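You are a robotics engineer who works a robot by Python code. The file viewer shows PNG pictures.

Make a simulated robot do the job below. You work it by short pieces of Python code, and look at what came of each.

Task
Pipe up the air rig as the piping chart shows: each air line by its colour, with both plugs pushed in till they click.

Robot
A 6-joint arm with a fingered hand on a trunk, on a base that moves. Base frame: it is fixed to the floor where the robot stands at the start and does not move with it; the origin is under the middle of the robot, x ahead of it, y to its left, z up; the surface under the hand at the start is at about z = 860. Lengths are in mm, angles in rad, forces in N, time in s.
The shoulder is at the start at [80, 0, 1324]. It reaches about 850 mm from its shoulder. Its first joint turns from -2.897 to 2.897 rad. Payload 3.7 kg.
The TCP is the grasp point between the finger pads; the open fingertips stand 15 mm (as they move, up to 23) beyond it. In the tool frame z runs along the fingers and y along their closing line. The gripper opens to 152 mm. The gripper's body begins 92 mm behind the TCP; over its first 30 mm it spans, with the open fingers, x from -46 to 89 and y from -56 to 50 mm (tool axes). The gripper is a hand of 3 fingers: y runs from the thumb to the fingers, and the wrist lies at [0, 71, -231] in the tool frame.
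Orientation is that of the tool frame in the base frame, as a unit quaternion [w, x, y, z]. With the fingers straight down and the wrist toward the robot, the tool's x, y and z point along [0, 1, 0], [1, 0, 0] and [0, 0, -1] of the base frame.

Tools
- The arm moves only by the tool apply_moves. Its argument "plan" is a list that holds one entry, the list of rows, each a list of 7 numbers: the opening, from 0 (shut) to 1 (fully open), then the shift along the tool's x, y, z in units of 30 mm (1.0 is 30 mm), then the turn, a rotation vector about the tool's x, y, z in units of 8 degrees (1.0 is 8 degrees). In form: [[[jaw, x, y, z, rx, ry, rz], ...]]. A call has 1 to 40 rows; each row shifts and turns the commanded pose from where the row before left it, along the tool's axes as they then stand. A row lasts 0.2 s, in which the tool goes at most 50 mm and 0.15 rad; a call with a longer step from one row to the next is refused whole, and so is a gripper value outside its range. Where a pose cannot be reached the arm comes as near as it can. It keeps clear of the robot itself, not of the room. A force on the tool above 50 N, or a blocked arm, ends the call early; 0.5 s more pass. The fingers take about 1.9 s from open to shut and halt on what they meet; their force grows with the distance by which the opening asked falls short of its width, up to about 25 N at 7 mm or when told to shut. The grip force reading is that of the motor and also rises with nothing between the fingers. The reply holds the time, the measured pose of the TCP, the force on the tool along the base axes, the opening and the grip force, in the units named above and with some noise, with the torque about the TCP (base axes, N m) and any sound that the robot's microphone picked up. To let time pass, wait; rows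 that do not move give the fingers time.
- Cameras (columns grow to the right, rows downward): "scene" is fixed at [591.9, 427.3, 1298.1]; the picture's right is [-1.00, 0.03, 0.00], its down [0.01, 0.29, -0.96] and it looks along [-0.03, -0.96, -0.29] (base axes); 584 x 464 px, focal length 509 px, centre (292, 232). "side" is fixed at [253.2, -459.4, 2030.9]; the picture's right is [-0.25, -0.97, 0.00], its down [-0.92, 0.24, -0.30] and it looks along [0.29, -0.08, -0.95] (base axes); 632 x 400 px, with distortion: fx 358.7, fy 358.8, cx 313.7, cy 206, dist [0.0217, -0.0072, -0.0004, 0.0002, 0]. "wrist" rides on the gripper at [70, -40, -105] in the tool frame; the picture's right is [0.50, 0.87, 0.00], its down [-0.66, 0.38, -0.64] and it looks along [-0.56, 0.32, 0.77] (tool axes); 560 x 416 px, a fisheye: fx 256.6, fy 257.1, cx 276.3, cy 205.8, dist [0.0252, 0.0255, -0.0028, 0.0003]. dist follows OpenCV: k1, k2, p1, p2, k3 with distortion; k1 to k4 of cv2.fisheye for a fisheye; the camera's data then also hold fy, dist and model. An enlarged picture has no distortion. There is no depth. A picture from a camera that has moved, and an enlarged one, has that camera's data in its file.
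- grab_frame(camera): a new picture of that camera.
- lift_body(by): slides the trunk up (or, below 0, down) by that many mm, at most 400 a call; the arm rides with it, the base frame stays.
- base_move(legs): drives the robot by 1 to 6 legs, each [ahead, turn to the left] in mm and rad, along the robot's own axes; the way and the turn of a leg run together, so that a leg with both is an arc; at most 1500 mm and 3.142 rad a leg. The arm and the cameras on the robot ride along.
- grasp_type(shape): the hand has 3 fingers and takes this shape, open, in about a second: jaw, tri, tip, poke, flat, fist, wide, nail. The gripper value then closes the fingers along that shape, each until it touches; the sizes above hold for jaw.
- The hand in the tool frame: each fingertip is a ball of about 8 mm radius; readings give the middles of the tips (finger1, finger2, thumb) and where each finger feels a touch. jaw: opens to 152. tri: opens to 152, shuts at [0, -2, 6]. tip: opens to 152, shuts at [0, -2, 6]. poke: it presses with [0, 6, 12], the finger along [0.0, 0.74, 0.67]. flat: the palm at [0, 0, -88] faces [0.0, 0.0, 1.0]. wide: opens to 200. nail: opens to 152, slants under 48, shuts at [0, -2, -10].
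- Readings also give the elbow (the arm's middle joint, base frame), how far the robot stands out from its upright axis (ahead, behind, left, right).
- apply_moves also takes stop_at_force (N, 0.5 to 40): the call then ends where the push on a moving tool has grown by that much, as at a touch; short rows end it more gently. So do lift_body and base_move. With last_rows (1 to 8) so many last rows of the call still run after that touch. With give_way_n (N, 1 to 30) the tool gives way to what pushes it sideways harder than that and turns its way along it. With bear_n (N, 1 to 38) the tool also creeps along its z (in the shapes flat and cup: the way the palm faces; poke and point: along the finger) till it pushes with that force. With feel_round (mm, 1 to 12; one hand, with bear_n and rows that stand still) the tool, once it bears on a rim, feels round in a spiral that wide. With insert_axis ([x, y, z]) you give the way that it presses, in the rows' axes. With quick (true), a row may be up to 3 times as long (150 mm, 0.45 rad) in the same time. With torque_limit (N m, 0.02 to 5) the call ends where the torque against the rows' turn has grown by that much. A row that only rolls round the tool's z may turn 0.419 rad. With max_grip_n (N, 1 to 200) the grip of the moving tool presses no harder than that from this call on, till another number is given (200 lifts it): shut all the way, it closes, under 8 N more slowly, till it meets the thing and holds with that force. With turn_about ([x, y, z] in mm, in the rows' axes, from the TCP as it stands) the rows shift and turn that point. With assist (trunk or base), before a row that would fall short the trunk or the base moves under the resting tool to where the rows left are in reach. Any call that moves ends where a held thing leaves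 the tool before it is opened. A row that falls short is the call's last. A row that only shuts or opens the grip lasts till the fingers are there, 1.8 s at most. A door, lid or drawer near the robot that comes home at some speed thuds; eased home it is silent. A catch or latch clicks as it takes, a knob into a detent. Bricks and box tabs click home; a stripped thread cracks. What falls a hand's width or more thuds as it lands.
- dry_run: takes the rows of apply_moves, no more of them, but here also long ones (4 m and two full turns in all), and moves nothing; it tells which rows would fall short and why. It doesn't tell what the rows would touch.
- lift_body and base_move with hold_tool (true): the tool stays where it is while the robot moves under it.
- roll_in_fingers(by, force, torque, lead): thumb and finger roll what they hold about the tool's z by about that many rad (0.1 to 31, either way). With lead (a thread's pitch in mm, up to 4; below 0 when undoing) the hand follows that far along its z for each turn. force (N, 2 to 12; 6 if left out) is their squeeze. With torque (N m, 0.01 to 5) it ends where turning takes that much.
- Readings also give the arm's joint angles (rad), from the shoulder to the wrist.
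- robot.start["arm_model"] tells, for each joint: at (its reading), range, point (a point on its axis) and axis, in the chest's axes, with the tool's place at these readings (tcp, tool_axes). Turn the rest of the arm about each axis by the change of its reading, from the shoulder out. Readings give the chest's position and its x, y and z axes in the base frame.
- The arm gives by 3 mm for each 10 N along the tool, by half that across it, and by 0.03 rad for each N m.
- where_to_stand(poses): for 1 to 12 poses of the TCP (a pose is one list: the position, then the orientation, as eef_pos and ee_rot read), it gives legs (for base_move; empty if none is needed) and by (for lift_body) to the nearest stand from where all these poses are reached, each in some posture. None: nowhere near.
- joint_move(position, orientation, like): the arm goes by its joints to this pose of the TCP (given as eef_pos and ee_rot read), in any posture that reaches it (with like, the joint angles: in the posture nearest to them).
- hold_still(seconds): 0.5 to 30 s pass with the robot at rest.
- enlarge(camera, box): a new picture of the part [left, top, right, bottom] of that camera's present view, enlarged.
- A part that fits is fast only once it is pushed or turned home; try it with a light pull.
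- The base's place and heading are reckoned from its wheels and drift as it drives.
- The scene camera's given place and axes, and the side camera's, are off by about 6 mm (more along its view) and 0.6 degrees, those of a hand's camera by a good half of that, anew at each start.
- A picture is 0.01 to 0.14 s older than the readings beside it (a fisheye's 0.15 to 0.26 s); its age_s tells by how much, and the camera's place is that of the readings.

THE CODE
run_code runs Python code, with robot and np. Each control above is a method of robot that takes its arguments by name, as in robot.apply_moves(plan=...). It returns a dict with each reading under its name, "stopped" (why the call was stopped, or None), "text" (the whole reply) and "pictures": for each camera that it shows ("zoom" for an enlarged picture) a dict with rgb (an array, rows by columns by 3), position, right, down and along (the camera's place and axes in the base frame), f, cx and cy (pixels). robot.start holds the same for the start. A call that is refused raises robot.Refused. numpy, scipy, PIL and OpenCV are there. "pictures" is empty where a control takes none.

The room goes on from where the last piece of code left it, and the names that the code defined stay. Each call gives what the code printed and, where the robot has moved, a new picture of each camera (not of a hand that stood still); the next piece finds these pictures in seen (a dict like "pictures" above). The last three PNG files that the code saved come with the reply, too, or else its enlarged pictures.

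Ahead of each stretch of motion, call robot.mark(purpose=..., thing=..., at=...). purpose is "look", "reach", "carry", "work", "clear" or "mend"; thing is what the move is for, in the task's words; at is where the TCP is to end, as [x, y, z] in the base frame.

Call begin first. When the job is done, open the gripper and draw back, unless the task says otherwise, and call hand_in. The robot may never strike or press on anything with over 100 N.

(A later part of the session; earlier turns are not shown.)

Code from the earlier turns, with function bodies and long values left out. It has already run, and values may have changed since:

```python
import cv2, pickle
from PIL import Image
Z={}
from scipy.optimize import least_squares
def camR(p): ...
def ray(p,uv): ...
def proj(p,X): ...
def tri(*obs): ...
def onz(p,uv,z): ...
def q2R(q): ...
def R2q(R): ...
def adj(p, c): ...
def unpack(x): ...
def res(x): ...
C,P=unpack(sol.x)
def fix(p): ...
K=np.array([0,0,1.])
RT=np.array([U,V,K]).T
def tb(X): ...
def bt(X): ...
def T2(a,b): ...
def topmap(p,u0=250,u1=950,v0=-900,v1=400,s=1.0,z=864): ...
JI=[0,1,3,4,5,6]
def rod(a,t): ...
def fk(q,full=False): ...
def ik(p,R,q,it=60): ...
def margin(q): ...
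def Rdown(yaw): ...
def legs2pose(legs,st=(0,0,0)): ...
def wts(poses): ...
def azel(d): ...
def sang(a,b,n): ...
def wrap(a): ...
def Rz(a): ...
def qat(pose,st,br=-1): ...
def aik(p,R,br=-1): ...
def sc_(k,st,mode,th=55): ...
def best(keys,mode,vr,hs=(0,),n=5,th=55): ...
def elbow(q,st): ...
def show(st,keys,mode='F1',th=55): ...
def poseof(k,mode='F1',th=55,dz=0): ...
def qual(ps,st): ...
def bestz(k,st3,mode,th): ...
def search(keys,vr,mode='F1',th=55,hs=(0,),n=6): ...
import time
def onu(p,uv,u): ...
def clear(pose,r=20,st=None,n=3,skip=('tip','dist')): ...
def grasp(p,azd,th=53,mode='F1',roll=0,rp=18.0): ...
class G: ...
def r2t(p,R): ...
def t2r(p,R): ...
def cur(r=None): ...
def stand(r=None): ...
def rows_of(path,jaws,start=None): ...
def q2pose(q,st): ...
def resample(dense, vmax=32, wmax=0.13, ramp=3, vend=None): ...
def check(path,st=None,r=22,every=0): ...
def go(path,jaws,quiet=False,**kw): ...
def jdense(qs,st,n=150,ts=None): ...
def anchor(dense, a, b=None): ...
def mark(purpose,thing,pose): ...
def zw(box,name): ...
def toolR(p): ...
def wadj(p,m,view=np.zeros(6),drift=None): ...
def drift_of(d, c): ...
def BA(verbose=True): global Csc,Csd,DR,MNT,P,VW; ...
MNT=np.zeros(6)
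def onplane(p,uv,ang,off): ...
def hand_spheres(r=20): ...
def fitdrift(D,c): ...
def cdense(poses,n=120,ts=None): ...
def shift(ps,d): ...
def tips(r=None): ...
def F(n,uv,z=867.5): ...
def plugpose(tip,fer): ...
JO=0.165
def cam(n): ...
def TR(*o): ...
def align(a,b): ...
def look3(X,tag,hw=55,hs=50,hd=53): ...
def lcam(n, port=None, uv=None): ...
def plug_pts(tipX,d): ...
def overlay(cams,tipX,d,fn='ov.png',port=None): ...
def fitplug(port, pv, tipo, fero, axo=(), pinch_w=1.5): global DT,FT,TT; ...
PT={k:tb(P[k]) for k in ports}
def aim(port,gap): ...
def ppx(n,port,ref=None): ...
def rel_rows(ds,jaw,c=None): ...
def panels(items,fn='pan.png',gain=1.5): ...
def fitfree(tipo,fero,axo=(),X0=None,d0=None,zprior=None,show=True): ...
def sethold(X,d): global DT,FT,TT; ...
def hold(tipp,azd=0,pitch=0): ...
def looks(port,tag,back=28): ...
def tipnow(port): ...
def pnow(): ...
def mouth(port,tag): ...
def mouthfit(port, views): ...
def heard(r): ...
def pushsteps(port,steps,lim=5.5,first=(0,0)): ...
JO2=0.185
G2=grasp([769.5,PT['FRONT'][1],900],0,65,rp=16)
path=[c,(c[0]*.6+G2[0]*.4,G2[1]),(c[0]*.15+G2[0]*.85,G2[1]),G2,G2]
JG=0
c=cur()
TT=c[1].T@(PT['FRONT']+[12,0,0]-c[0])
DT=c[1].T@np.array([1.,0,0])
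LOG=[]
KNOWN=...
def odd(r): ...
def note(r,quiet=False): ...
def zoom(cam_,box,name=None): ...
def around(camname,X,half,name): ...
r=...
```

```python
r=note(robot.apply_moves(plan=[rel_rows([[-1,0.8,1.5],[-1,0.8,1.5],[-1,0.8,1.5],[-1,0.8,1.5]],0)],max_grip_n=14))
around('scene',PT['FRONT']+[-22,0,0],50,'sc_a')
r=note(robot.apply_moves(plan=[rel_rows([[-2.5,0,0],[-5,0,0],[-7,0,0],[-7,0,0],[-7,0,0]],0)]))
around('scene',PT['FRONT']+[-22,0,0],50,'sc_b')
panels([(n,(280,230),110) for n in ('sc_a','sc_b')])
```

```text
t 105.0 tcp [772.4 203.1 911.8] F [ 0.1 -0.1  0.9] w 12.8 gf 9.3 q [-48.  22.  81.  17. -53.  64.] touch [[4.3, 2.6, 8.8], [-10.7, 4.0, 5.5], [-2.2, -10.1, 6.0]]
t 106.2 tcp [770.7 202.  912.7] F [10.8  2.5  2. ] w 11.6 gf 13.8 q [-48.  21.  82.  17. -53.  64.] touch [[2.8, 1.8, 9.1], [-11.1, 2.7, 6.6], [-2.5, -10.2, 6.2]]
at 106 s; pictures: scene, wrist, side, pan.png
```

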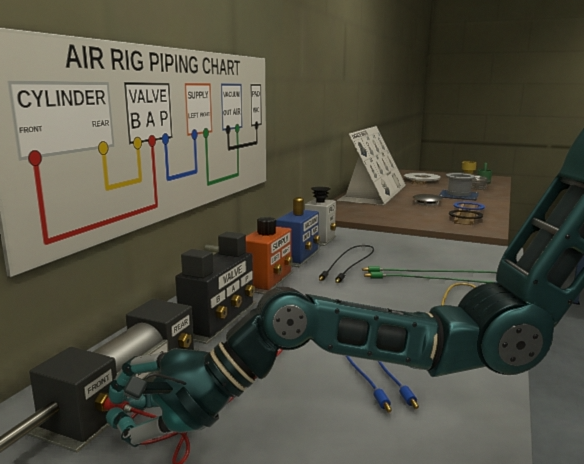

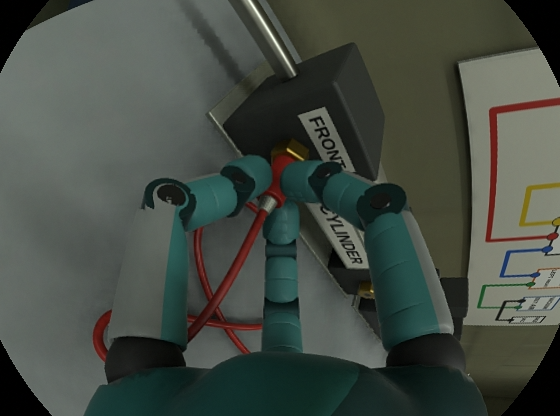

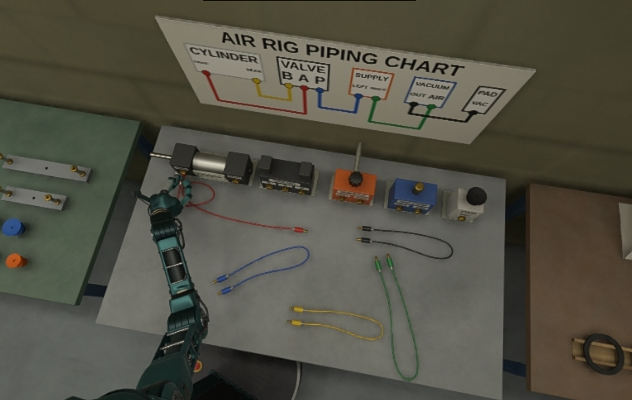

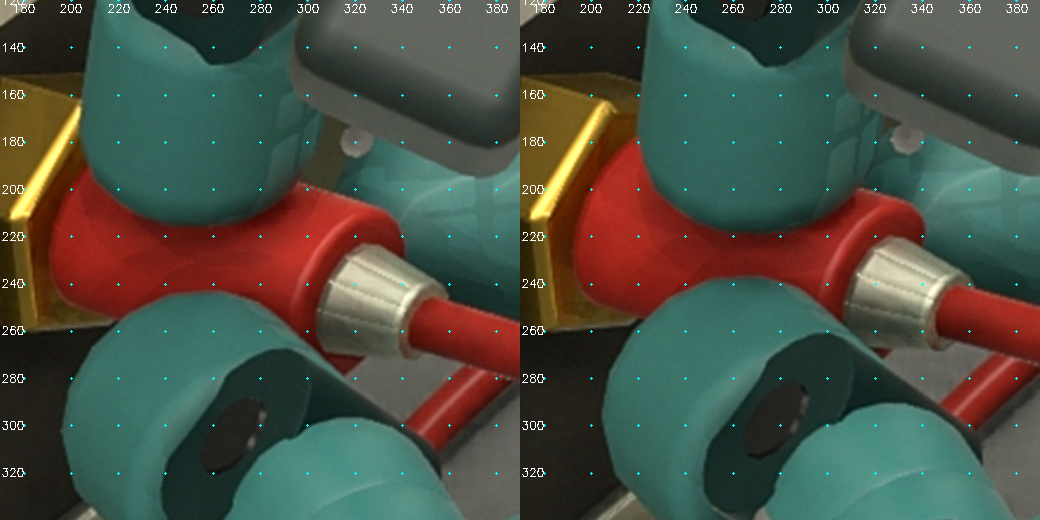

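```python
around('side',[690,-215,868],45,'sd_34');around('scene',[690,-215,868],45,'sc_34')
panels([('sd_34',(316,200),90),('sc_34',(292,232),110)])
def topview(fn='top.png',**kw):
    r=robot.grab_frame(camera='side');Image.fromarray(topmap(fix(r['pictures']['side']),**kw)).save(fn)
topview(u0=250,s=1.0)
```

```text
at 106 s; pictures: pan.png, top.png
```

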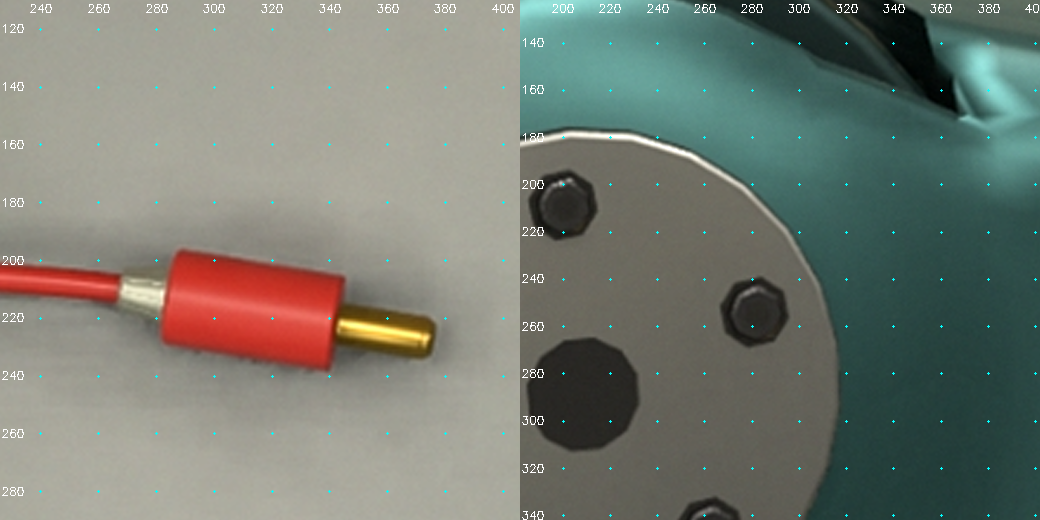

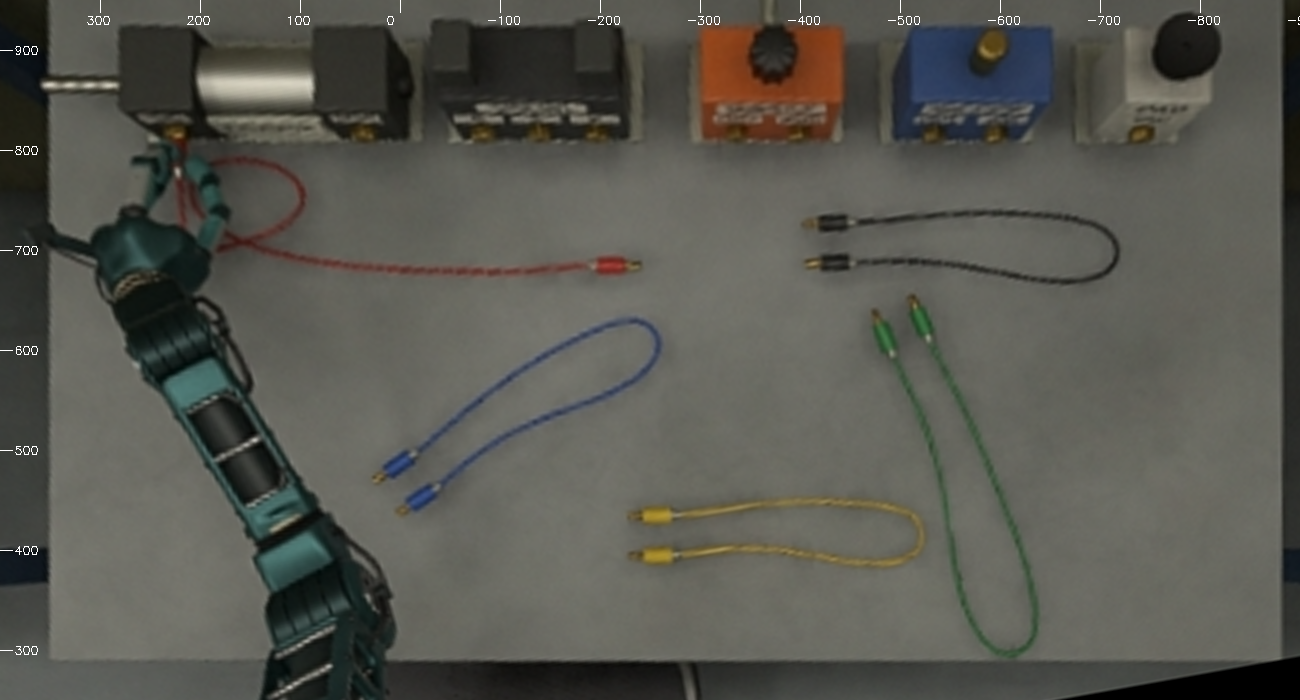

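```python
def rel(ds,jaw,**kw):
    r=note(robot.apply_moves(plan=[rel_rows(ds,jaw)],**kw),kw.pop('quiet',False))
    G.cmd=None if (r['stopped'] or 'bear_n' in kw or G.cmd is None) else shift(G.cmd,ds[-1]);return r
def go(path,jaws,quiet=False,**kw):
    rows=rows_of(path,jaws,start=G.cmd)
    for i in range(0,len(rows),40):
        r=robot.apply_moves(plan=[rows[i:i+40]],**kw);note(r,quiet)
        if r['stopped']: break
    G.cmd=None if (r['stopped'] or 'bear_n' in kw) else path[-1]
    return r
G.cmd=None
tip,f,azr=plugpose(F('sd_34',(376,226.5)),F('sd_34',(267,210)));pin=tip-f*37.5;pin[2]=869.3;print(tip,azr)
THP=59
GP=grasp(pin,azr,THP,rp=16);print(clear(shift(GP,[0,0,1.9]),r=20.5,st=stand()))
mark('clear','red air line plug in cylinder FRONT',shift(cur(),[-40,0,30]))
r=rel([[3,0,0],[5.5,0,0],[5.5,0,0]],[0,JO2,JO2])
c=cur()
via=[c,shift(c,[-22,0,12]),grasp([690,150,965],-15,60),grasp([670,-40,965],-55,59),shift(GP,[0,10,50]),shift(GP,[0,0,17])]
path=resample(cdense(via),vmax=30,wmax=.12);check(path,every=3,r=22)
```

```text
[ 683.6 -242.3  867.5] -88.98833232282284
[(3.3, 'table', 'thdj'), (32.9, 'valve', 'cam'), (44.7, 'sol1', 'cam')]
t 107.3 tcp [769.5 202.9 911.3] F [-0.6  0.2  0.1] w 20.6 gf 0.0 q [-48.  21.  81.  17. -53.  64.] touch None
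rows 20 qmin [-53.  11.  83. -34. -83.  65.] qmax [-24.  21. 116.  16. -54. 137.] max dq 7.3 margin 31.2 clear (15.2, 'hexFRONT', 'f1tip') 0
   0 [761.9 202.9 914.9] [-49.  20.  84.  16. -54.  65.] (15.2, 'hexFRONT', 'f1tip')
   3 [710.6 182.1 957.6] [-52.  15. 103.   7. -68.  79.] (68.1, 'table', 'elbow')
   6 [680.5 106.6 975.8] [-53.  12. 114.  -6. -79.  97.] (63.5, 'table', 'elbow')
   9 [671.6  18.2 975.8] [-47.  11. 116. -16. -81. 107.] (60.9, 'table', 'elbow')
   12 [670.8 -70.4 973.7] [-39.  13. 112. -24. -83. 116.] (65.2, 'table', 'elbow')
   15 [ 679.1 -155.6  952.6] [-30.  19.  98. -31. -80. 128.] (67.8, 'sol1', 'cam')
   18 [ 682.9 -203.   904.7] [-24.  21.  85. -33. -71. 136.] (26.3, 'table', 'thdj')
at 107 s; pictures: scene, wrist, side
```

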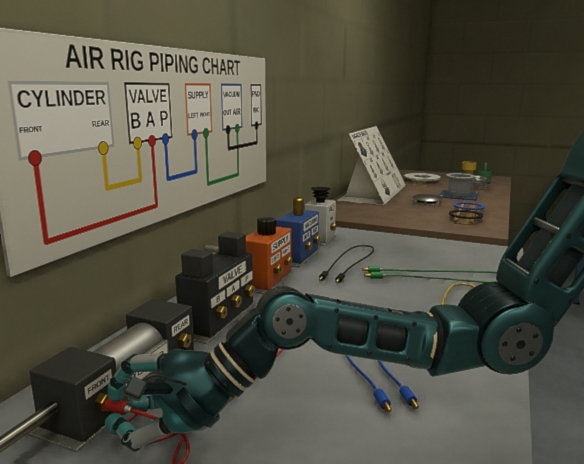

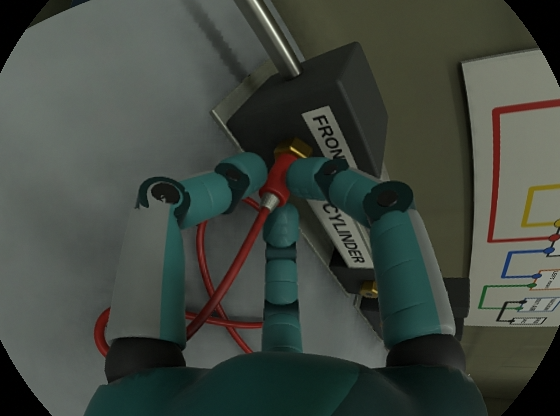

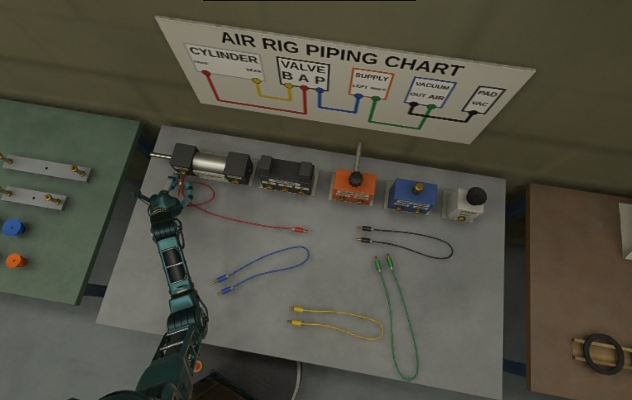

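```python
mark('reach','red air line, second plug',GP)
path=[c]+path
r=go(path,[JO2]*8+[JO]*(len(path)-8))
def lookplug(tag,tip,f):
    mid=tip-26*f;around('wrist',mid,75,'w%s_'%tag);around('side',mid,45,'sd_'+tag)
    overlay({n:cam(n) for n in ('w%s_'%tag,'sd_'+tag)},tip,f);print(tips(),cur()[0]-G.cmd[0] if G.cmd else '')
def plug_pts(tipX,d):
    a=np.cross(d,K);a/=np.linalg.norm(a);b=np.cross(d,a);t=np.linspace(0,2*np.pi,25)
    ring=lambda s,r: tipX-d*s+r*(np.outer(np.cos(t),a)+np.outer(np.sin(t),b))
    return [np.vstack([ring(0,2.3),ring(1.2,3.5),ring(16,3.5)]),np.vstack([ring(16,7.3),ring(16.7,8),ring(43.3,8),ring(44,7.3)]),np.vstack([ring(44,5),ring(52,3.2)])]
lookplug('35',tip,f)
```

```text
t 112.1 tcp [ 685.6 -204.1  896.6] F [-0.4 -0.8 -0.1] w 27.4 gf 0.1 q [-24.  21.  83. -34. -69. 137.] touch None
[[ 685.3 -220.   911.1]
 [ 667.8 -204.2  884.2]
 [ 704.6 -204.4  884.5]] [ 2.6 -0.4  0.4]
at 112 s; pictures: scene, wrist, side, ov.png
```

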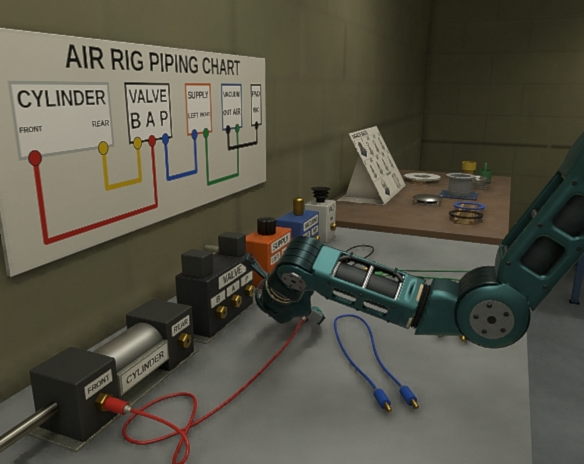

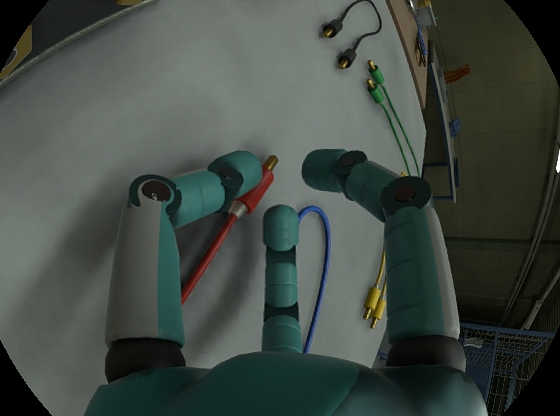

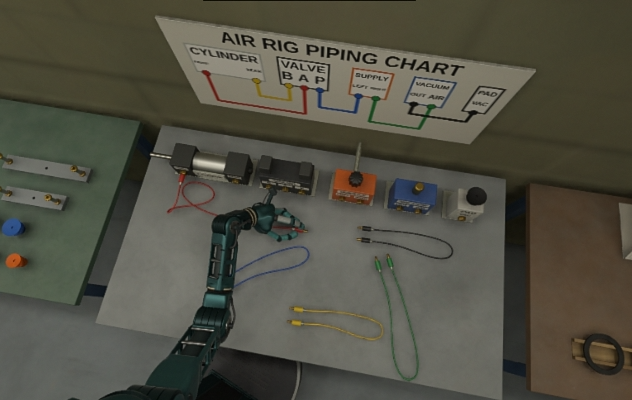

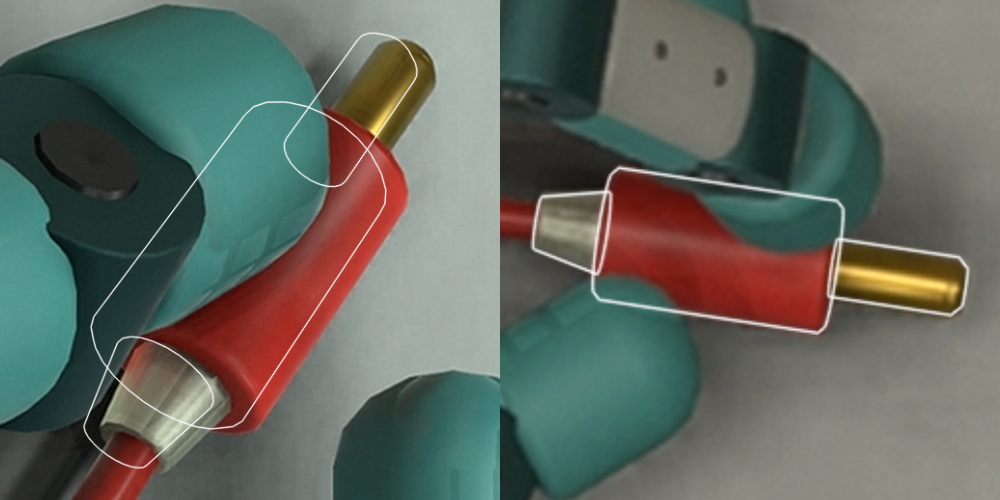

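```python
from scipy.ndimage import map_coordinates, gaussian_filter
HUE={'red':(3,22),'blue':(220,22),'yellow':(50,14),'green':(135,22)}
def classes(rgb,col):
    hsv=cv2.cvtColor(np.ascontiguousarray(rgb).astype(np.float32)/255,cv2.COLOR_RGB2HSV);h,s,v=hsv[...,0],hsv[...,1],hsv[...,2]
    dh=lambda a:np.abs((h-a+180)%360-180)
    teal=(dh(176)<17)&(s>.25)
    body=((v<.27)&(s<.35)) if col=='black' else (dh(HUE[col][0])<HUE[col][1])&(s>.42)
    return teal,[(dh(42)<14)&(s>.45),body,(s<.3)&(v>.2)]
def frame_of(X,d):
    a=np.cross(d,K);a/=np.linalg.norm(a);return np.array([d,a,np.cross(d,a)]).T
def autofit(cams,X,d,col,flat=False,wins=(3.5,2.5,1.6,1.0,.8),prior=None,show=True,port=None):
    X=np.array(X,float);az,el=azel(d);x=np.r_[X,az,-el]
    un=lambda x:(x[:3],np.array([np.cos(x[3])*np.cos(x[4]),np.sin(x[3])*np.cos(x[4]),np.sin(x[4])]))
    pre={}
    for n,p in cams.items():
        lab=cv2.cvtColor(np.ascontiguousarray(p['rgb']).astype(np.float32)/255,cv2.COLOR_RGB2Lab)
        pre[n]=([gaussian_filter(lab[...,i],.8) for i in range(3)],)+classes(p['rgb'],col)
    for win in wins:
        X,d=un(x);Fr=frame_of(X,d);M=[]
        for n,p in cams.items():
            lab,teal,cl=pre[n];H,W=teal.shape
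            sc=np.linalg.norm(np.diff(proj(p,[bt(X-26*d),bt(X-26*d)+camR(p)[:,0]]),axis=0))
            parts=plug_pts(X,d);uvs=[proj(p,q@RT.T).astype(np.float32) for q in parts];hulls=[cv2.convexHull(u,returnPoints=False)[:,0] for u in uvs]
            L=[];T_=[];N=[];Wt=[]
            for k in range(3):
                h=hulls[k];cen=uvs[k][h].mean(0)
                for i,j in zip(h,np.roll(h,-1)):
                    e=uvs[k][j]-uvs[k][i];le=np.linalg.norm(e)
                    if le<1e-3: continue
                    nn=np.array([e[1],-e[0]])/le;nn*=np.sign(nn@(uvs[k][i]-cen));m=max(1,int(le/sc/1.0))
                    for s in (np.arange(m)+.5)/m:
                        uv=uvs[k][i]+e*s
                        if any(cv2.pointPolygonTest(uvs[o][hulls[o]],(float(uv[0]),float(uv[1])),True)>-.4*sc for o in range(3) if o!=k): continue
                        t=np.arange(-win*sc-sc,win*sc+sc,.5);pts=uv+np.outer(t,nn)
                        if pts.min()<1 or pts[:,0].max()>W-2 or pts[:,1].max()>H-2: continue
                        prof=np.array([map_coordinates(c_,pts.T[::-1],order=1) for c_ in lab]);g=np.linalg.norm(np.gradient(prof,axis=1),axis=0)
                        ii=np.round(pts).astype(int);inc=cl[k][ii[:,1],ii[:,0]];tl=teal[ii[:,1],ii[:,0]];o_=max(3,int(round(.55*sc*2)))
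                        ok=np.roll(inc,o_)&~np.roll(tl,-o_)&~np.roll(tl,-o_-2)&~np.roll(tl,o_)&(np.abs(t)<=win*sc)
                        sco=g*ok*np.exp(-.5*(t/(win*sc))**2)*np.where(np.roll(inc,-o_),.35,1);b=sco.argmax()
                        if sco[b]<.7 or not 0<b<len(t)-1 or g[b]<max(g[b-1],g[b+1]): continue
                        off=.5*(g[b-1]-g[b+1])/(g[b-1]-2*g[b]+g[b+1]-1e-9)*.5
                        L.append(Fr.T@(parts[k][i]+(parts[k][j]-parts[k][i])*s-X));T_.append(uv+(t[b]+off)*nn);N.append(nn);Wt.append(np.sqrt(min(le/m/sc,1))/sc/(.25 if n[0]=='w' else .35)*(1,1,.5)[k])
            if L: M.append((n,p,np.array(L),np.array(T_),np.array(N),np.array(Wt)))
        def res(x):
            X,d=un(x);Fr=frame_of(X,d);r=[((proj(p,(L@Fr.T+X)@RT.T)-T_)*N).sum(1)*Wt for n,p,L,T_,N,Wt in M]
            if flat: r+=[[(X[2]-868)/.1]*5,[x[4]/.003]*5]
            if prior is not None: r.append(prior(X,d))
            return np.concatenate(r)
        s=least_squares(res,x,x_scale=[1,1,1,.02,.02],loss='cauchy',f_scale=max(1,win));x=s.x
    X,d=un(x);print('fit tip',X,('rel '+str(X-PT[port])) if port else '','yaw,pitch',np.degrees(x[3:]),'n',[(m[0],len(m[2])) for m in M],'med',round(float(np.median(np.abs(s.fun))),2))
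    if show: overlay(cams,X,d,port=port)
    return X,d
t0=time.time()
Xs,ds=autofit({'sd_35':cam('sd_35')},tip,f,'red',flat=True,show=False)
X,d=autofit({'w35_':cam('w35_')},tip,f,'red',flat=True);print(time.time()-t0)
```

```text
fit tip [ 683.  -242.3  868. ]  yaw,pitch [-90.3  -0. ] n [('sd_35', 75)] med 0.14
fit tip [ 681.5 -243.7  868. ]  yaw,pitch [-89.8   0. ] n [('w35_', 56)] med 0.13
1.1615910530090332
at 112 s; pictures: ov.png
```

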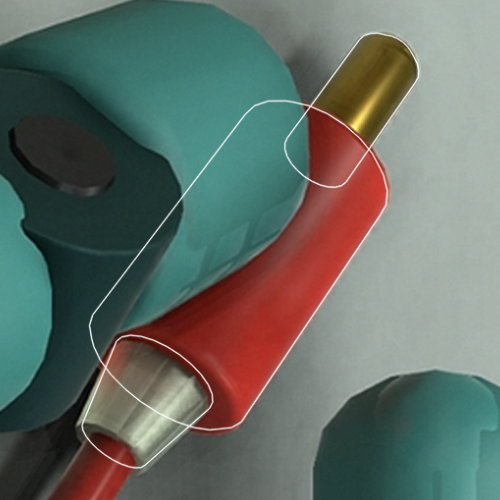

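```python
def pick(tipX,azd,th,back=37.5,grip=8.5,roll=0,yawoff=0):
    global JG
    f=np.array([np.cos(np.radians(azd)),np.sin(np.radians(azd)),0]);pin=np.r_[(tipX-f*back)[:2],869.3]
    GP=grasp(pin,azd+yawoff,th,rp=16,roll=roll);G.cmd=None;h=cur()[0][2]-GP[0][2]
    ds=[x for x in (22,17,12.5,8.5,5.5,3.3,1.8,.6,-.6) if x<h-2.5]
    r=go([shift(GP,[0,0,x]) for x in ds],JO,stop_at_force=3,quiet=True);print('down',tips().round(1).tolist(),'pin',pin,r.get('touch'))
    if tips()[1:,2].mean()>871.5: print('stopped high');return None
    r=rel([[0,0,-1.2],[0,0,-2.2],[0,0,-2.4]],0.108,max_grip_n=grip)
    JG=0;r=rel([[0,0,0]]*2,JG);print(r['fingertips'],tips().round(1).tolist())
    return pin,f
pin,f=pick(X*.7+Xs*.3,-90,THP)
def inhand(tag,col,X,d,cams=('wrist','side','scene'),port=None,**kw):
    mid=X-24*d;cs={}
    for c_,pre,half in (('wrist','w%s_',72),('side','sd_%s',48),('scene','sc_%s',49)):
        if c_ in cams: n=pre%tag;around(c_,mid,half,n);cs[n]=cam(n)
    X,d=autofit(cs,X,d,col,port=port,**kw);sethold(X,d);return X,d
X,d=inhand('36','red',np.r_[(pin+f*37.5)[:2],868],f,cams=('wrist','side'))
```

```text
>> ["stopped in row 7: the force on the tool changed by as much as was asked; the commanded pose now lies on the row's line, as far along as the tool got"]
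down [[678.6, -211.2, 889.6], [666.1, -203.2, 872.6], [694.2, -202.1, 871.2]] pin [ 681.9 -205.8  869.3] [None, [-10.5, 1.8, 3.7], [-3.0, -11.5, 6.0]]
stopped high
Traceback (most recent call last):
  File "code88", line 12, in <module>
    pin,f=pick(X*.7+Xs*.3,-90,THP)
    ^^^^^
TypeError: cannot unpack non-iterable NoneType object
at 114 s; pictures: scene, wrist, side
```

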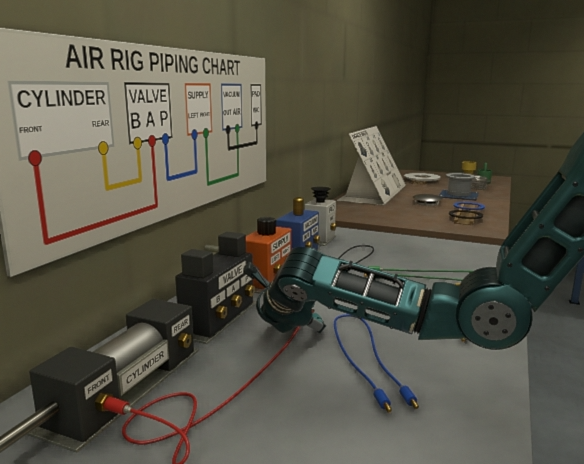

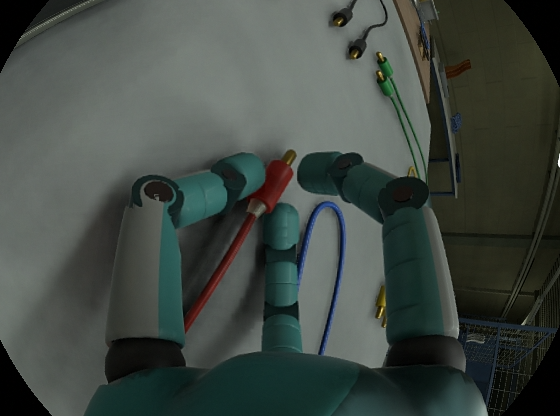

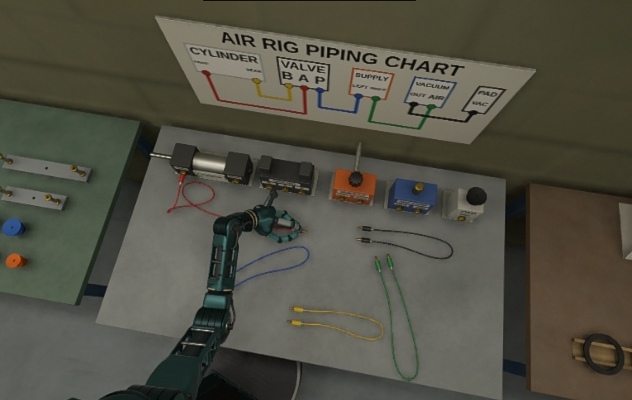

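```python
print(G.last['text'])
def inhand(tag,col,X,d,cams=('wrist','side','scene'),port=None,**kw):
    mid=X-24*d;cs={}
    for c_,pre,half in (('wrist','w%s_',72),('side','sd_%s',48),('scene','sc_%s',49)):
        if c_ in cams: n=pre%tag;around(c_,mid,half,n);cs[n]=cam(n)
    X,d=autofit(cs,X,d,col,port=port,**kw);sethold(X,d);return X,d
X,d=inhand('36','red',X,d,cams=('wrist','side'))
```

```text
t: 114.3
eef_pos: [530.8, -469.8, 880.6]
ee_rot: [0.469, 0.645, -0.584, 0.151]
force: [-0.1, 0.1, 0.1]
wrist_torque: [0.01, 0.0, 0.02]
grip_width: 24.5
grip_force: 6.8
shape: jaw
fingertips: [[9.5, 6.6, 1.8], [-12.9, 8.1, 3.7], [-0.3, -17.1, 3.5]]
touch: [-, [-10.5, 1.8, 3.7], [-3.0, -11.5, 6.0]]
joint angles: [-0.426, 0.356, 0.0, 1.4, -0.611, -1.169, 2.436]
elbow: [302.7, -188.5, 1017.3]
joints allow a turn about the tool's z of: [0.349, -1.92]
trunk travel left (down, up): [-684.0, 156.0]
robot x, y, heading: [104.0, -78.7, -0.781]
stands out: [643.0, 268.0, 304.0, 304.0]
chest position: [103.8, -80.7, 1324.0]
chest axes: [[0.7084, -0.7058, -0.0001], [0.7058, 0.7084, -0.0001], [0.0001, 0.0, 1.0]]
stopped in row 7: the force on the tool changed by as much as was asked; the commanded pose now lies on the row's line, as far along as the tool got
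fit tip [ 679.8 -241.4  869.2]  yaw,pitch [-90.8  -0.9] n [('w36_', 65), ('sd_36', 38)] med 0.32
theta eff 60.0 pinch behind tip 38.7 pinch off axis [-0.3 -0.   2.1]
at 114 s; pictures: ov.png
```

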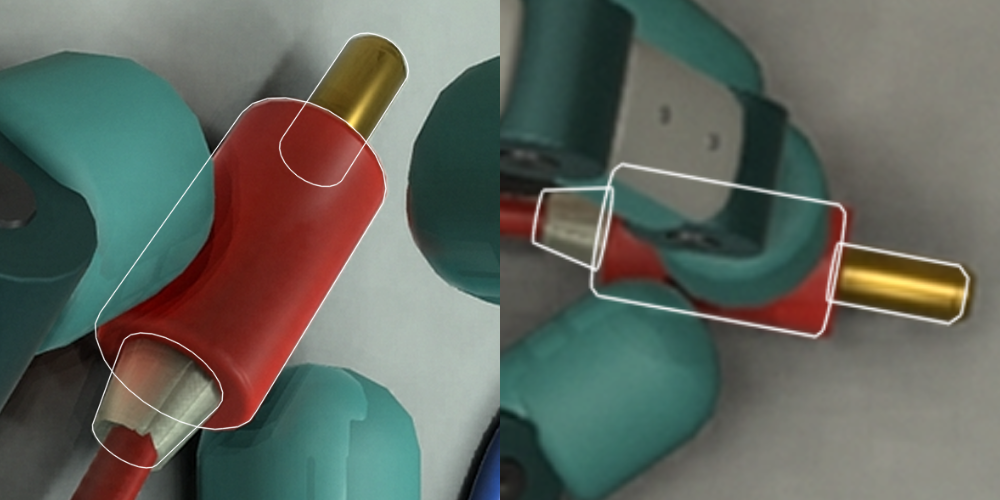

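```python
r=rel([[0,0,-2],[0,0,-3.8],[0,0,-3.8],[0,0,-3.8]],JO);print(tips().round(1).tolist())
JG=0;r=rel([[0,0,0]]*3,JG,max_grip_n=11);print(r['fingertips'],tips().round(1).tolist())
X,d=inhand('37','red',X,d,cams=('wrist','side'))
```

```text
t 115.2 tcp [ 681.1 -204.6  879.3] F [-0.6 -0.4  6.7] w 24.8 gf 1.2 q [-25.  21.  80. -35. -67. 140.] touch [None, [-38.1, 14.0, -5.4], [-5.2, -20.3, 15.1]]
[[681.9, -220.3, 892.9], [664.8, -204.1, 868.4], [697.5, -203.9, 868.1]]
t 116.2 tcp [ 681.4 -204.   879.7] F [-0.2  0.3  4.7] w 19.3 gf 11.2 q [-25.  21.  80. -35. -66. 140.] touch [[1.7, 0.7, 9.4], [-10.7, 2.3, 4.9], [-2.6, -12.2, 5.8]]
[[4.7, 3.1, 1.6], [-13.4, 7.9, 3.5], [-0.5, -16.5, 4.5]] [[681.1, -208.3, 883.7], [667.9, -203.2, 871.3], [695.5, -203.4, 870.0]]
fit tip [ 680.  -242.6  871.3]  yaw,pitch [-90.1  -0.3] n [('w37_', 18), ('sd_37', 52)] med 0.28
theta eff 59.5 pinch behind tip 39.3 pinch off axis [ 1.6  0.  -0.9]
at 116 s; pictures: scene, wrist, side, ov.png
```

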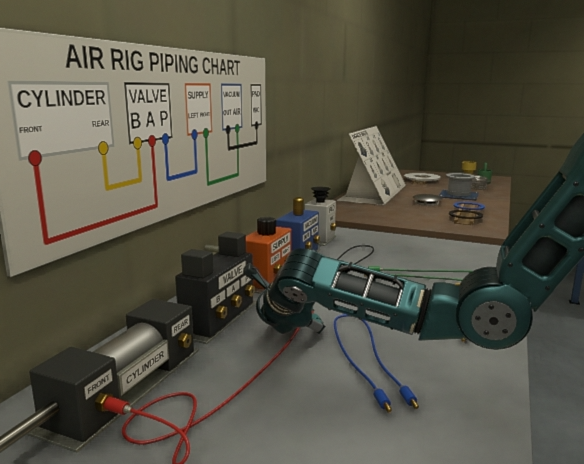

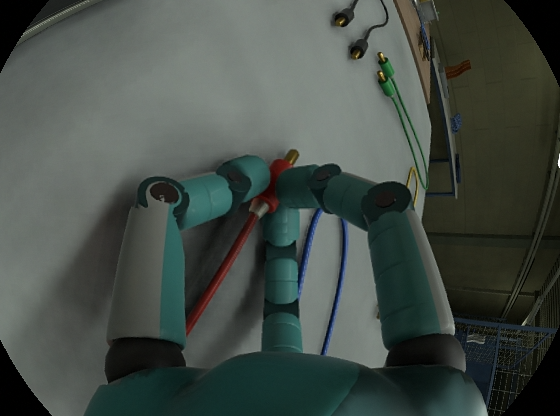

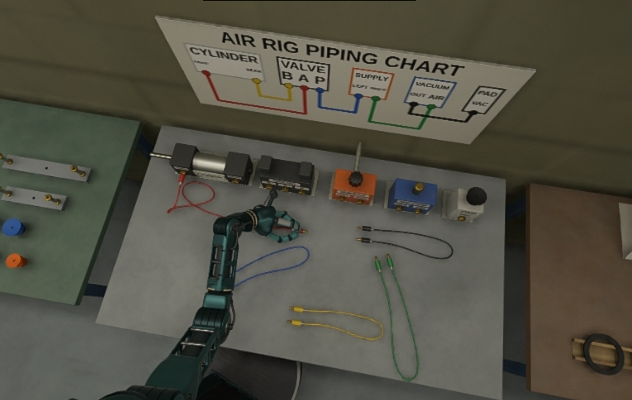

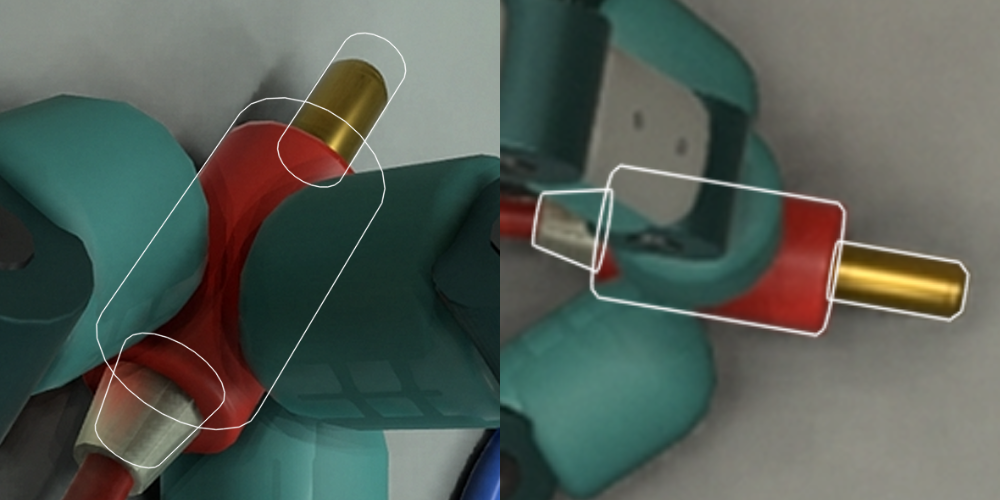

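```python
X,d=autofit({'w37_':cam('w37_')},np.array([681,-241,868.]),d,'red',flat=True,show=False);sethold(X,d)
def carry(port,mid,gap=9,vmax=20,wmax=.11,dry=False):
    G.cmd=None;c=cur();goal=hold(PT[port]+[-gap,0,0])
    via=[c,shift(c,[0,0,16])]+mid+[hold(PT[port]+[-gap-16,0,1]),goal]
    path=resample(cdense(via),vmax=vmax,wmax=wmax)+[goal,goal]
    ok=check(path,r=15,every=3 if dry else 0)
    if dry or not ok: return path
    mark('carry',G.thing+' plug to '+port,goal)
    r=go(path,JG);print(r['fingertips'],'lag',cur()[0]-goal[0]);return r
def portpx(n,port):
    # centre of the port's pale ring, found by an edge fit
    p=cam(n);hsv=cv2.cvtColor(np.ascontiguousarray(p['rgb']).astype(np.float32)/255,cv2.COLOR_RGB2HSV)
    m=gaussian_filter((np.clip((.38-hsv[...,1])/.2,0,1)*np.clip((hsv[...,2]-.2)/.15,0,1)),.6)
    t=np.linspace(0,2*np.pi,48,endpoint=False);ring=lambda r:proj(p,(PT[port]+r*np.c_[0*t,np.cos(t),np.sin(t)])@RT.T)
    a,b=ring(4.4),ring(5.8);c0=proj(p,P[port])[0];sc=np.linalg.norm(a-c0,axis=1).max()/4.4;best=(-9,None)
    gold=gaussian_filter((hsv[...,1]>.5).astype(float),.6)
    def score(o): return (map_coordinates(m,(a+o).T[::-1],order=1)*map_coordinates(gold,(b+o).T[::-1],order=1)).mean()
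    R_=(5 if n[0]=='w' else 1.2)*sc;o=np.zeros(2)
    for rad,stp in ((R_,sc/3),(sc/2,sc/15)):
        g=np.arange(-rad,rad+1e-6,stp);o=max((o+np.array([x,y]) for x in g for y in g),key=score)
    return c0+o,score(o),o/sc
def atport(tag,port,col,cams=('wrist','side','scene'),X0=None,d0=None,**kw):
    c=cur();X=c[0]+c[1]@TT;d=c[1]@DT;cs={}
    for c_,pre,half in (('wrist','w%s_',70),('side','sd_%s',50),('scene','sc_%s',49)):
        if c_ not in cams: continue
        n=pre%tag;around(c_,PT[port]+[-26,0,0],half,n);uv,s,o=portpx(n,port);print(n,'port px',uv,'score',round(s,2),'shift mm',o)
        cs[n]=lcam(n,port,tuple(uv)) if (s>.3 and c_!='side') else cam(n)
        if c_=='wrist': X=X+tb(cs[n]['position']-cam(n)['position'])
    G.cs=cs;X,d=autofit(cs,X if X0 is None else X0,d if d0 is None else d0,col,port=port,**kw);sethold(X,d);return X,d
G.thing='red air line'
r=carry('A',[hold([715,-205,915],-55),hold([752,-160,912],-14)])
if not r['stopped']: X,d=atport('38','A','red',wins=(6,4,2.5,1.6,1,.8))
```

```text
fit tip [ 677.5 -242.6  868. ]  yaw,pitch [-91.1  -0. ] n [('w37_', 35)] med 0.15
theta eff 59.2 pinch behind tip 39.4 pinch off axis [ 3.5 -0.1  2.6]
rows 21 qmin [-24.   6.  81. -35. -93.  26.] qmax [  4.  21. 111.  46. -68. 139.] max dq 8.4 margin 22.1 clear (9.1, 'table', 'f2dj') 0
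t 120.5 tcp [ 746.7 -144.5  914.4] F [0.5 0.4 0.3] w 17.9 gf 4.7 q [  3.  18.  92.  45. -91.  26.] touch [None, [-11.4, 2.2, 6.7], [-3.7, -12.1, 6.0]]
[[8.7, 5.0, 2.7], [-13.3, 8.8, 6.2], [-0.5, -16.5, 4.5]] lag [-1.2 -0.9 -2.4]
w38_ port px [344.6 206.5] score 0.83 shift mm [0.8 1.7]
sd_38 port px [328.8 159.2] score 0.08 shift mm [0.3 0.4]
sc_38 port px [221.4 225.6] score 0.44 shift mm [0.2 0.2]
fit tip [ 786.  -144.1  902.7] rel [-9.6  2.7 -2.4] yaw,pitch [-0.4  0.6] n [('w38_', 32), ('sd_38', 25), ('sc_38', 52)] med 0.3
theta eff 58.6 pinch behind tip 38.6 pinch off axis [-0.  -0.8  2.6]
at 121 s; pictures: scene, wrist, side, ov.png
```

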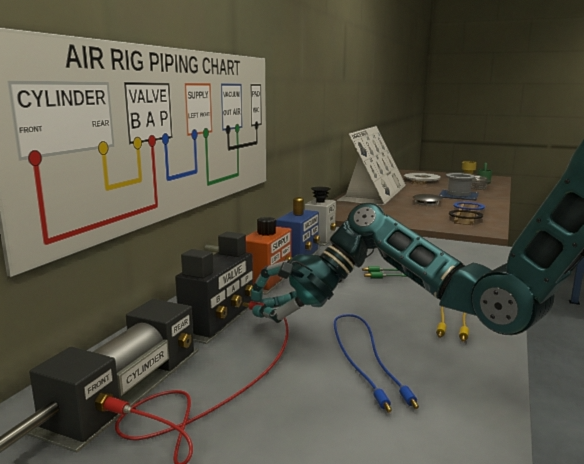

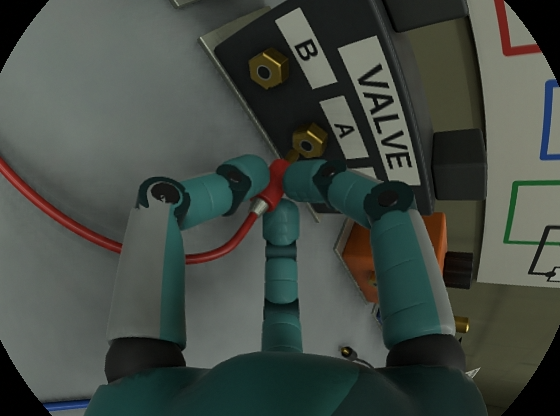

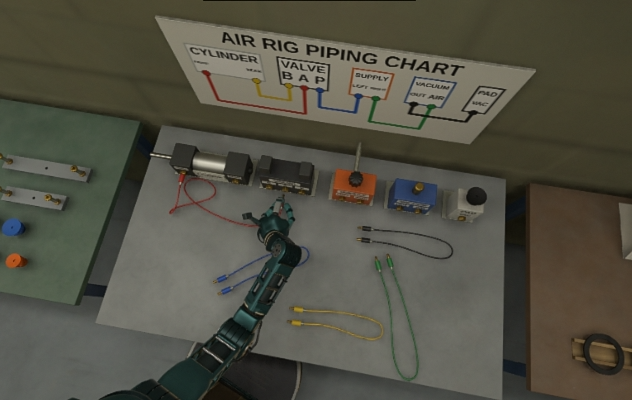

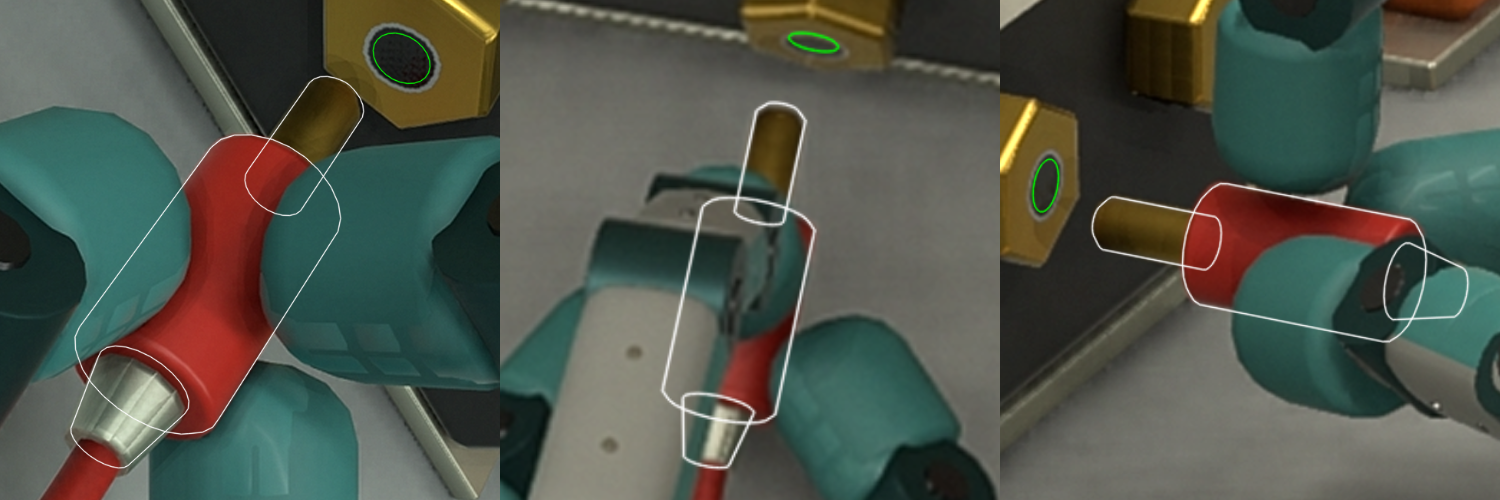

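```python
def tomouth(port,X,gap=0.8,bias=(0,-.3)):
    c=cur();goal=aim(port,gap);goal=shift(goal,[0,bias[0],bias[1]]);mid=shift(goal,[-3.5,0,0])
    mark('work',G.thing+' plug into '+port,aim(port,-16))
    G.cmd=None;p1=cdense([c,mid],n=3)[1]
    r=go([p1,mid,shift(goal,[-1.5,0,0]),goal],JG);print('tip',tipnow(port),pnow());return r
def feel(port,bear=4,rad=2.5):
    c=cur();axis=[float(x) for x in c[1].T@np.array([1.,0,0])]
    r=note(robot.apply_moves(plan=[[[JG,0,0,0,0,0,0]]*2],bear_n=bear,feel_round=rad,insert_axis=axis));G.cmd=None;print('tip',tipnow(port),r['fingertips']);return r
def depth(tag,port,col,cams=('wrist','side','scene'),dep=None):
    # depth of the stem, with the plug's axis held to the hole
    c=cur();best=None;cs={}
    for c_,pre,half in (('wrist','w%s_',70),('side','sd_%s',50),('scene','sc_%s',49)):
        if c_ in cams: n=pre%tag;around(c_,PT[port]+[-18,0,0],half,n);cs[n]=cam(n)
    if 'wrist' in cams and getattr(G,'wshift',None) is not None:
        n='w%s_'%tag;cs[n]=dict(cs[n]);cs[n]['position']=cs[n]['position']+G.wshift
    dep=min(tipnow(port)[0],16) if dep is None else dep
    pr=lambda X,d:np.tile((X-d*(X[0]-PT[port][0])/d[0]-PT[port])[1:]/.3,4)
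    X,d=autofit(cs,PT[port]+[dep,0,0],np.array([1.,0,0]),col,port=port,prior=pr,wins=(5,3.5,2.5,1.6,1,.8));return X,d
G.wshift=G.cs['w38_']['position']-cam('w38_')['position']
tomouth('A',X)
r=feel('A',4)
X,d=depth('39','A','red')
```

```text
t 121.8 tcp [ 755.2 -148.5  916.8] F [-0.7  0.4 -0.5] w 17.9 gf 5.1 q [  3.  20.  89.  45. -91.  26.] touch [None, [-11.3, 2.3, 5.9], [-4.0, -11.0, 6.2]]
tip [-1.3 -1.2 -0.5] [-0.3 -0.2]
t 139.7 tcp [ 766.7 -144.6  918.8] F [-1.5  0.1 -0.1] w 16.7 gf 5.0 q [  1.  22.  87.  44. -91.  27.] touch [None, [-12.7, 1.5, 11.9], [-6.8, -11.4, 5.2]]
  >> ['the tool went since the first touch: [5.0, -0.2, 3.5]']
tip [10.   2.9  1. ] [[6.7, 3.4, 1.9], [-11.9, 7.2, 4.8], [-0.3, -12.7, 4.6]]
fit tip [ 801.4 -147.2  905.4] rel [ 5.9 -0.3  0.4] yaw,pitch [-3.2  4.4] n [('w39_', 6), ('sd_39', 20), ('sc_39', 27)] med 0.4
at 140 s; pictures: scene, wrist, side, ov.png
```

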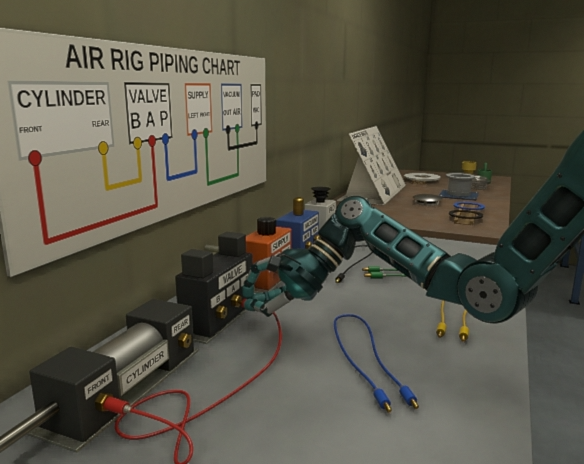

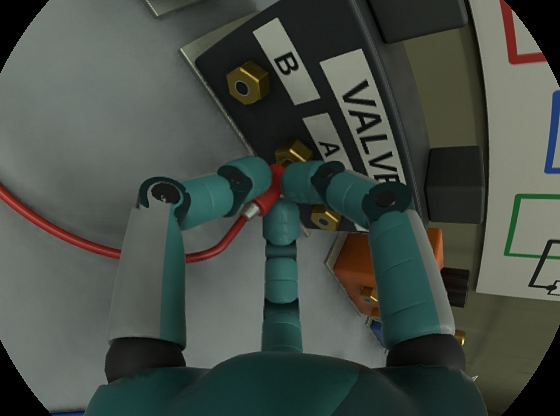

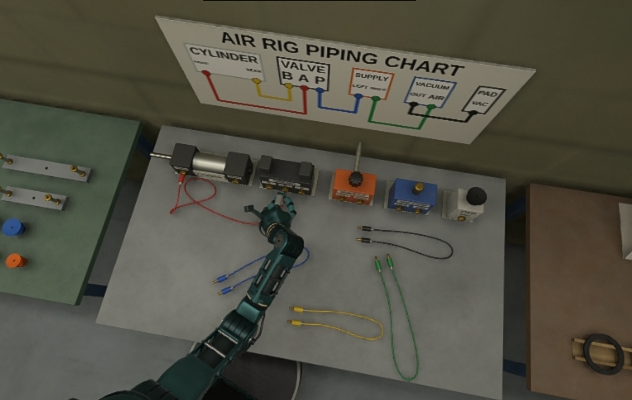

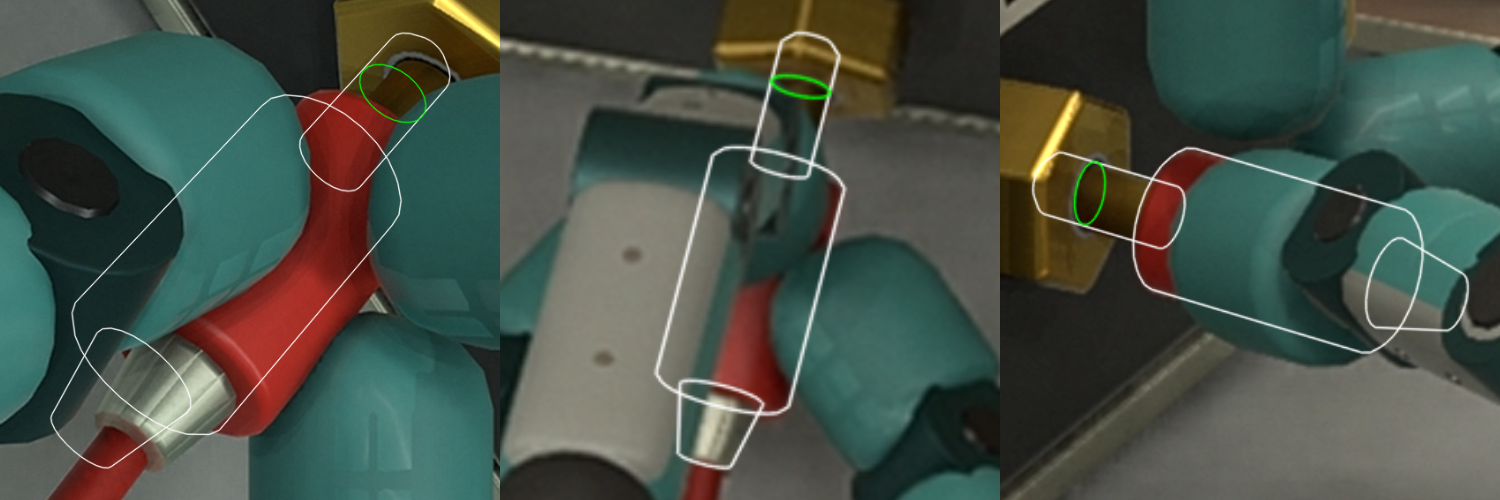

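```python
around('scene',PT['A']+[-18,0,0],49,'sc_a')
r=rel([[-2,-1,-.5],[-3.5,-2,-1],[-3.5,-2,-1],[-3.5,-2,-1]],JG);print(tips().round(1).tolist())
around('scene',PT['A']+[-18,0,0],49,'sc_b')
panels([(n,(280,230),60) for n in ('sc_a','sc_b')])
```

```text
t 140.6 tcp [ 765.2 -147.1  918.1] F [1.3 0.7 1.4] w 15.1 gf 5.2 q [  2.  21.  87.  45. -91.  27.] touch [None, [-11.6, 0.6, 12.3], [-5.9, -11.3, 8.2]]
[[772.2, -146.8, 924.8], [766.0, -159.2, 909.8], [765.4, -135.4, 910.9]]
at 141 s; pictures: scene, wrist, side, pan.png
```

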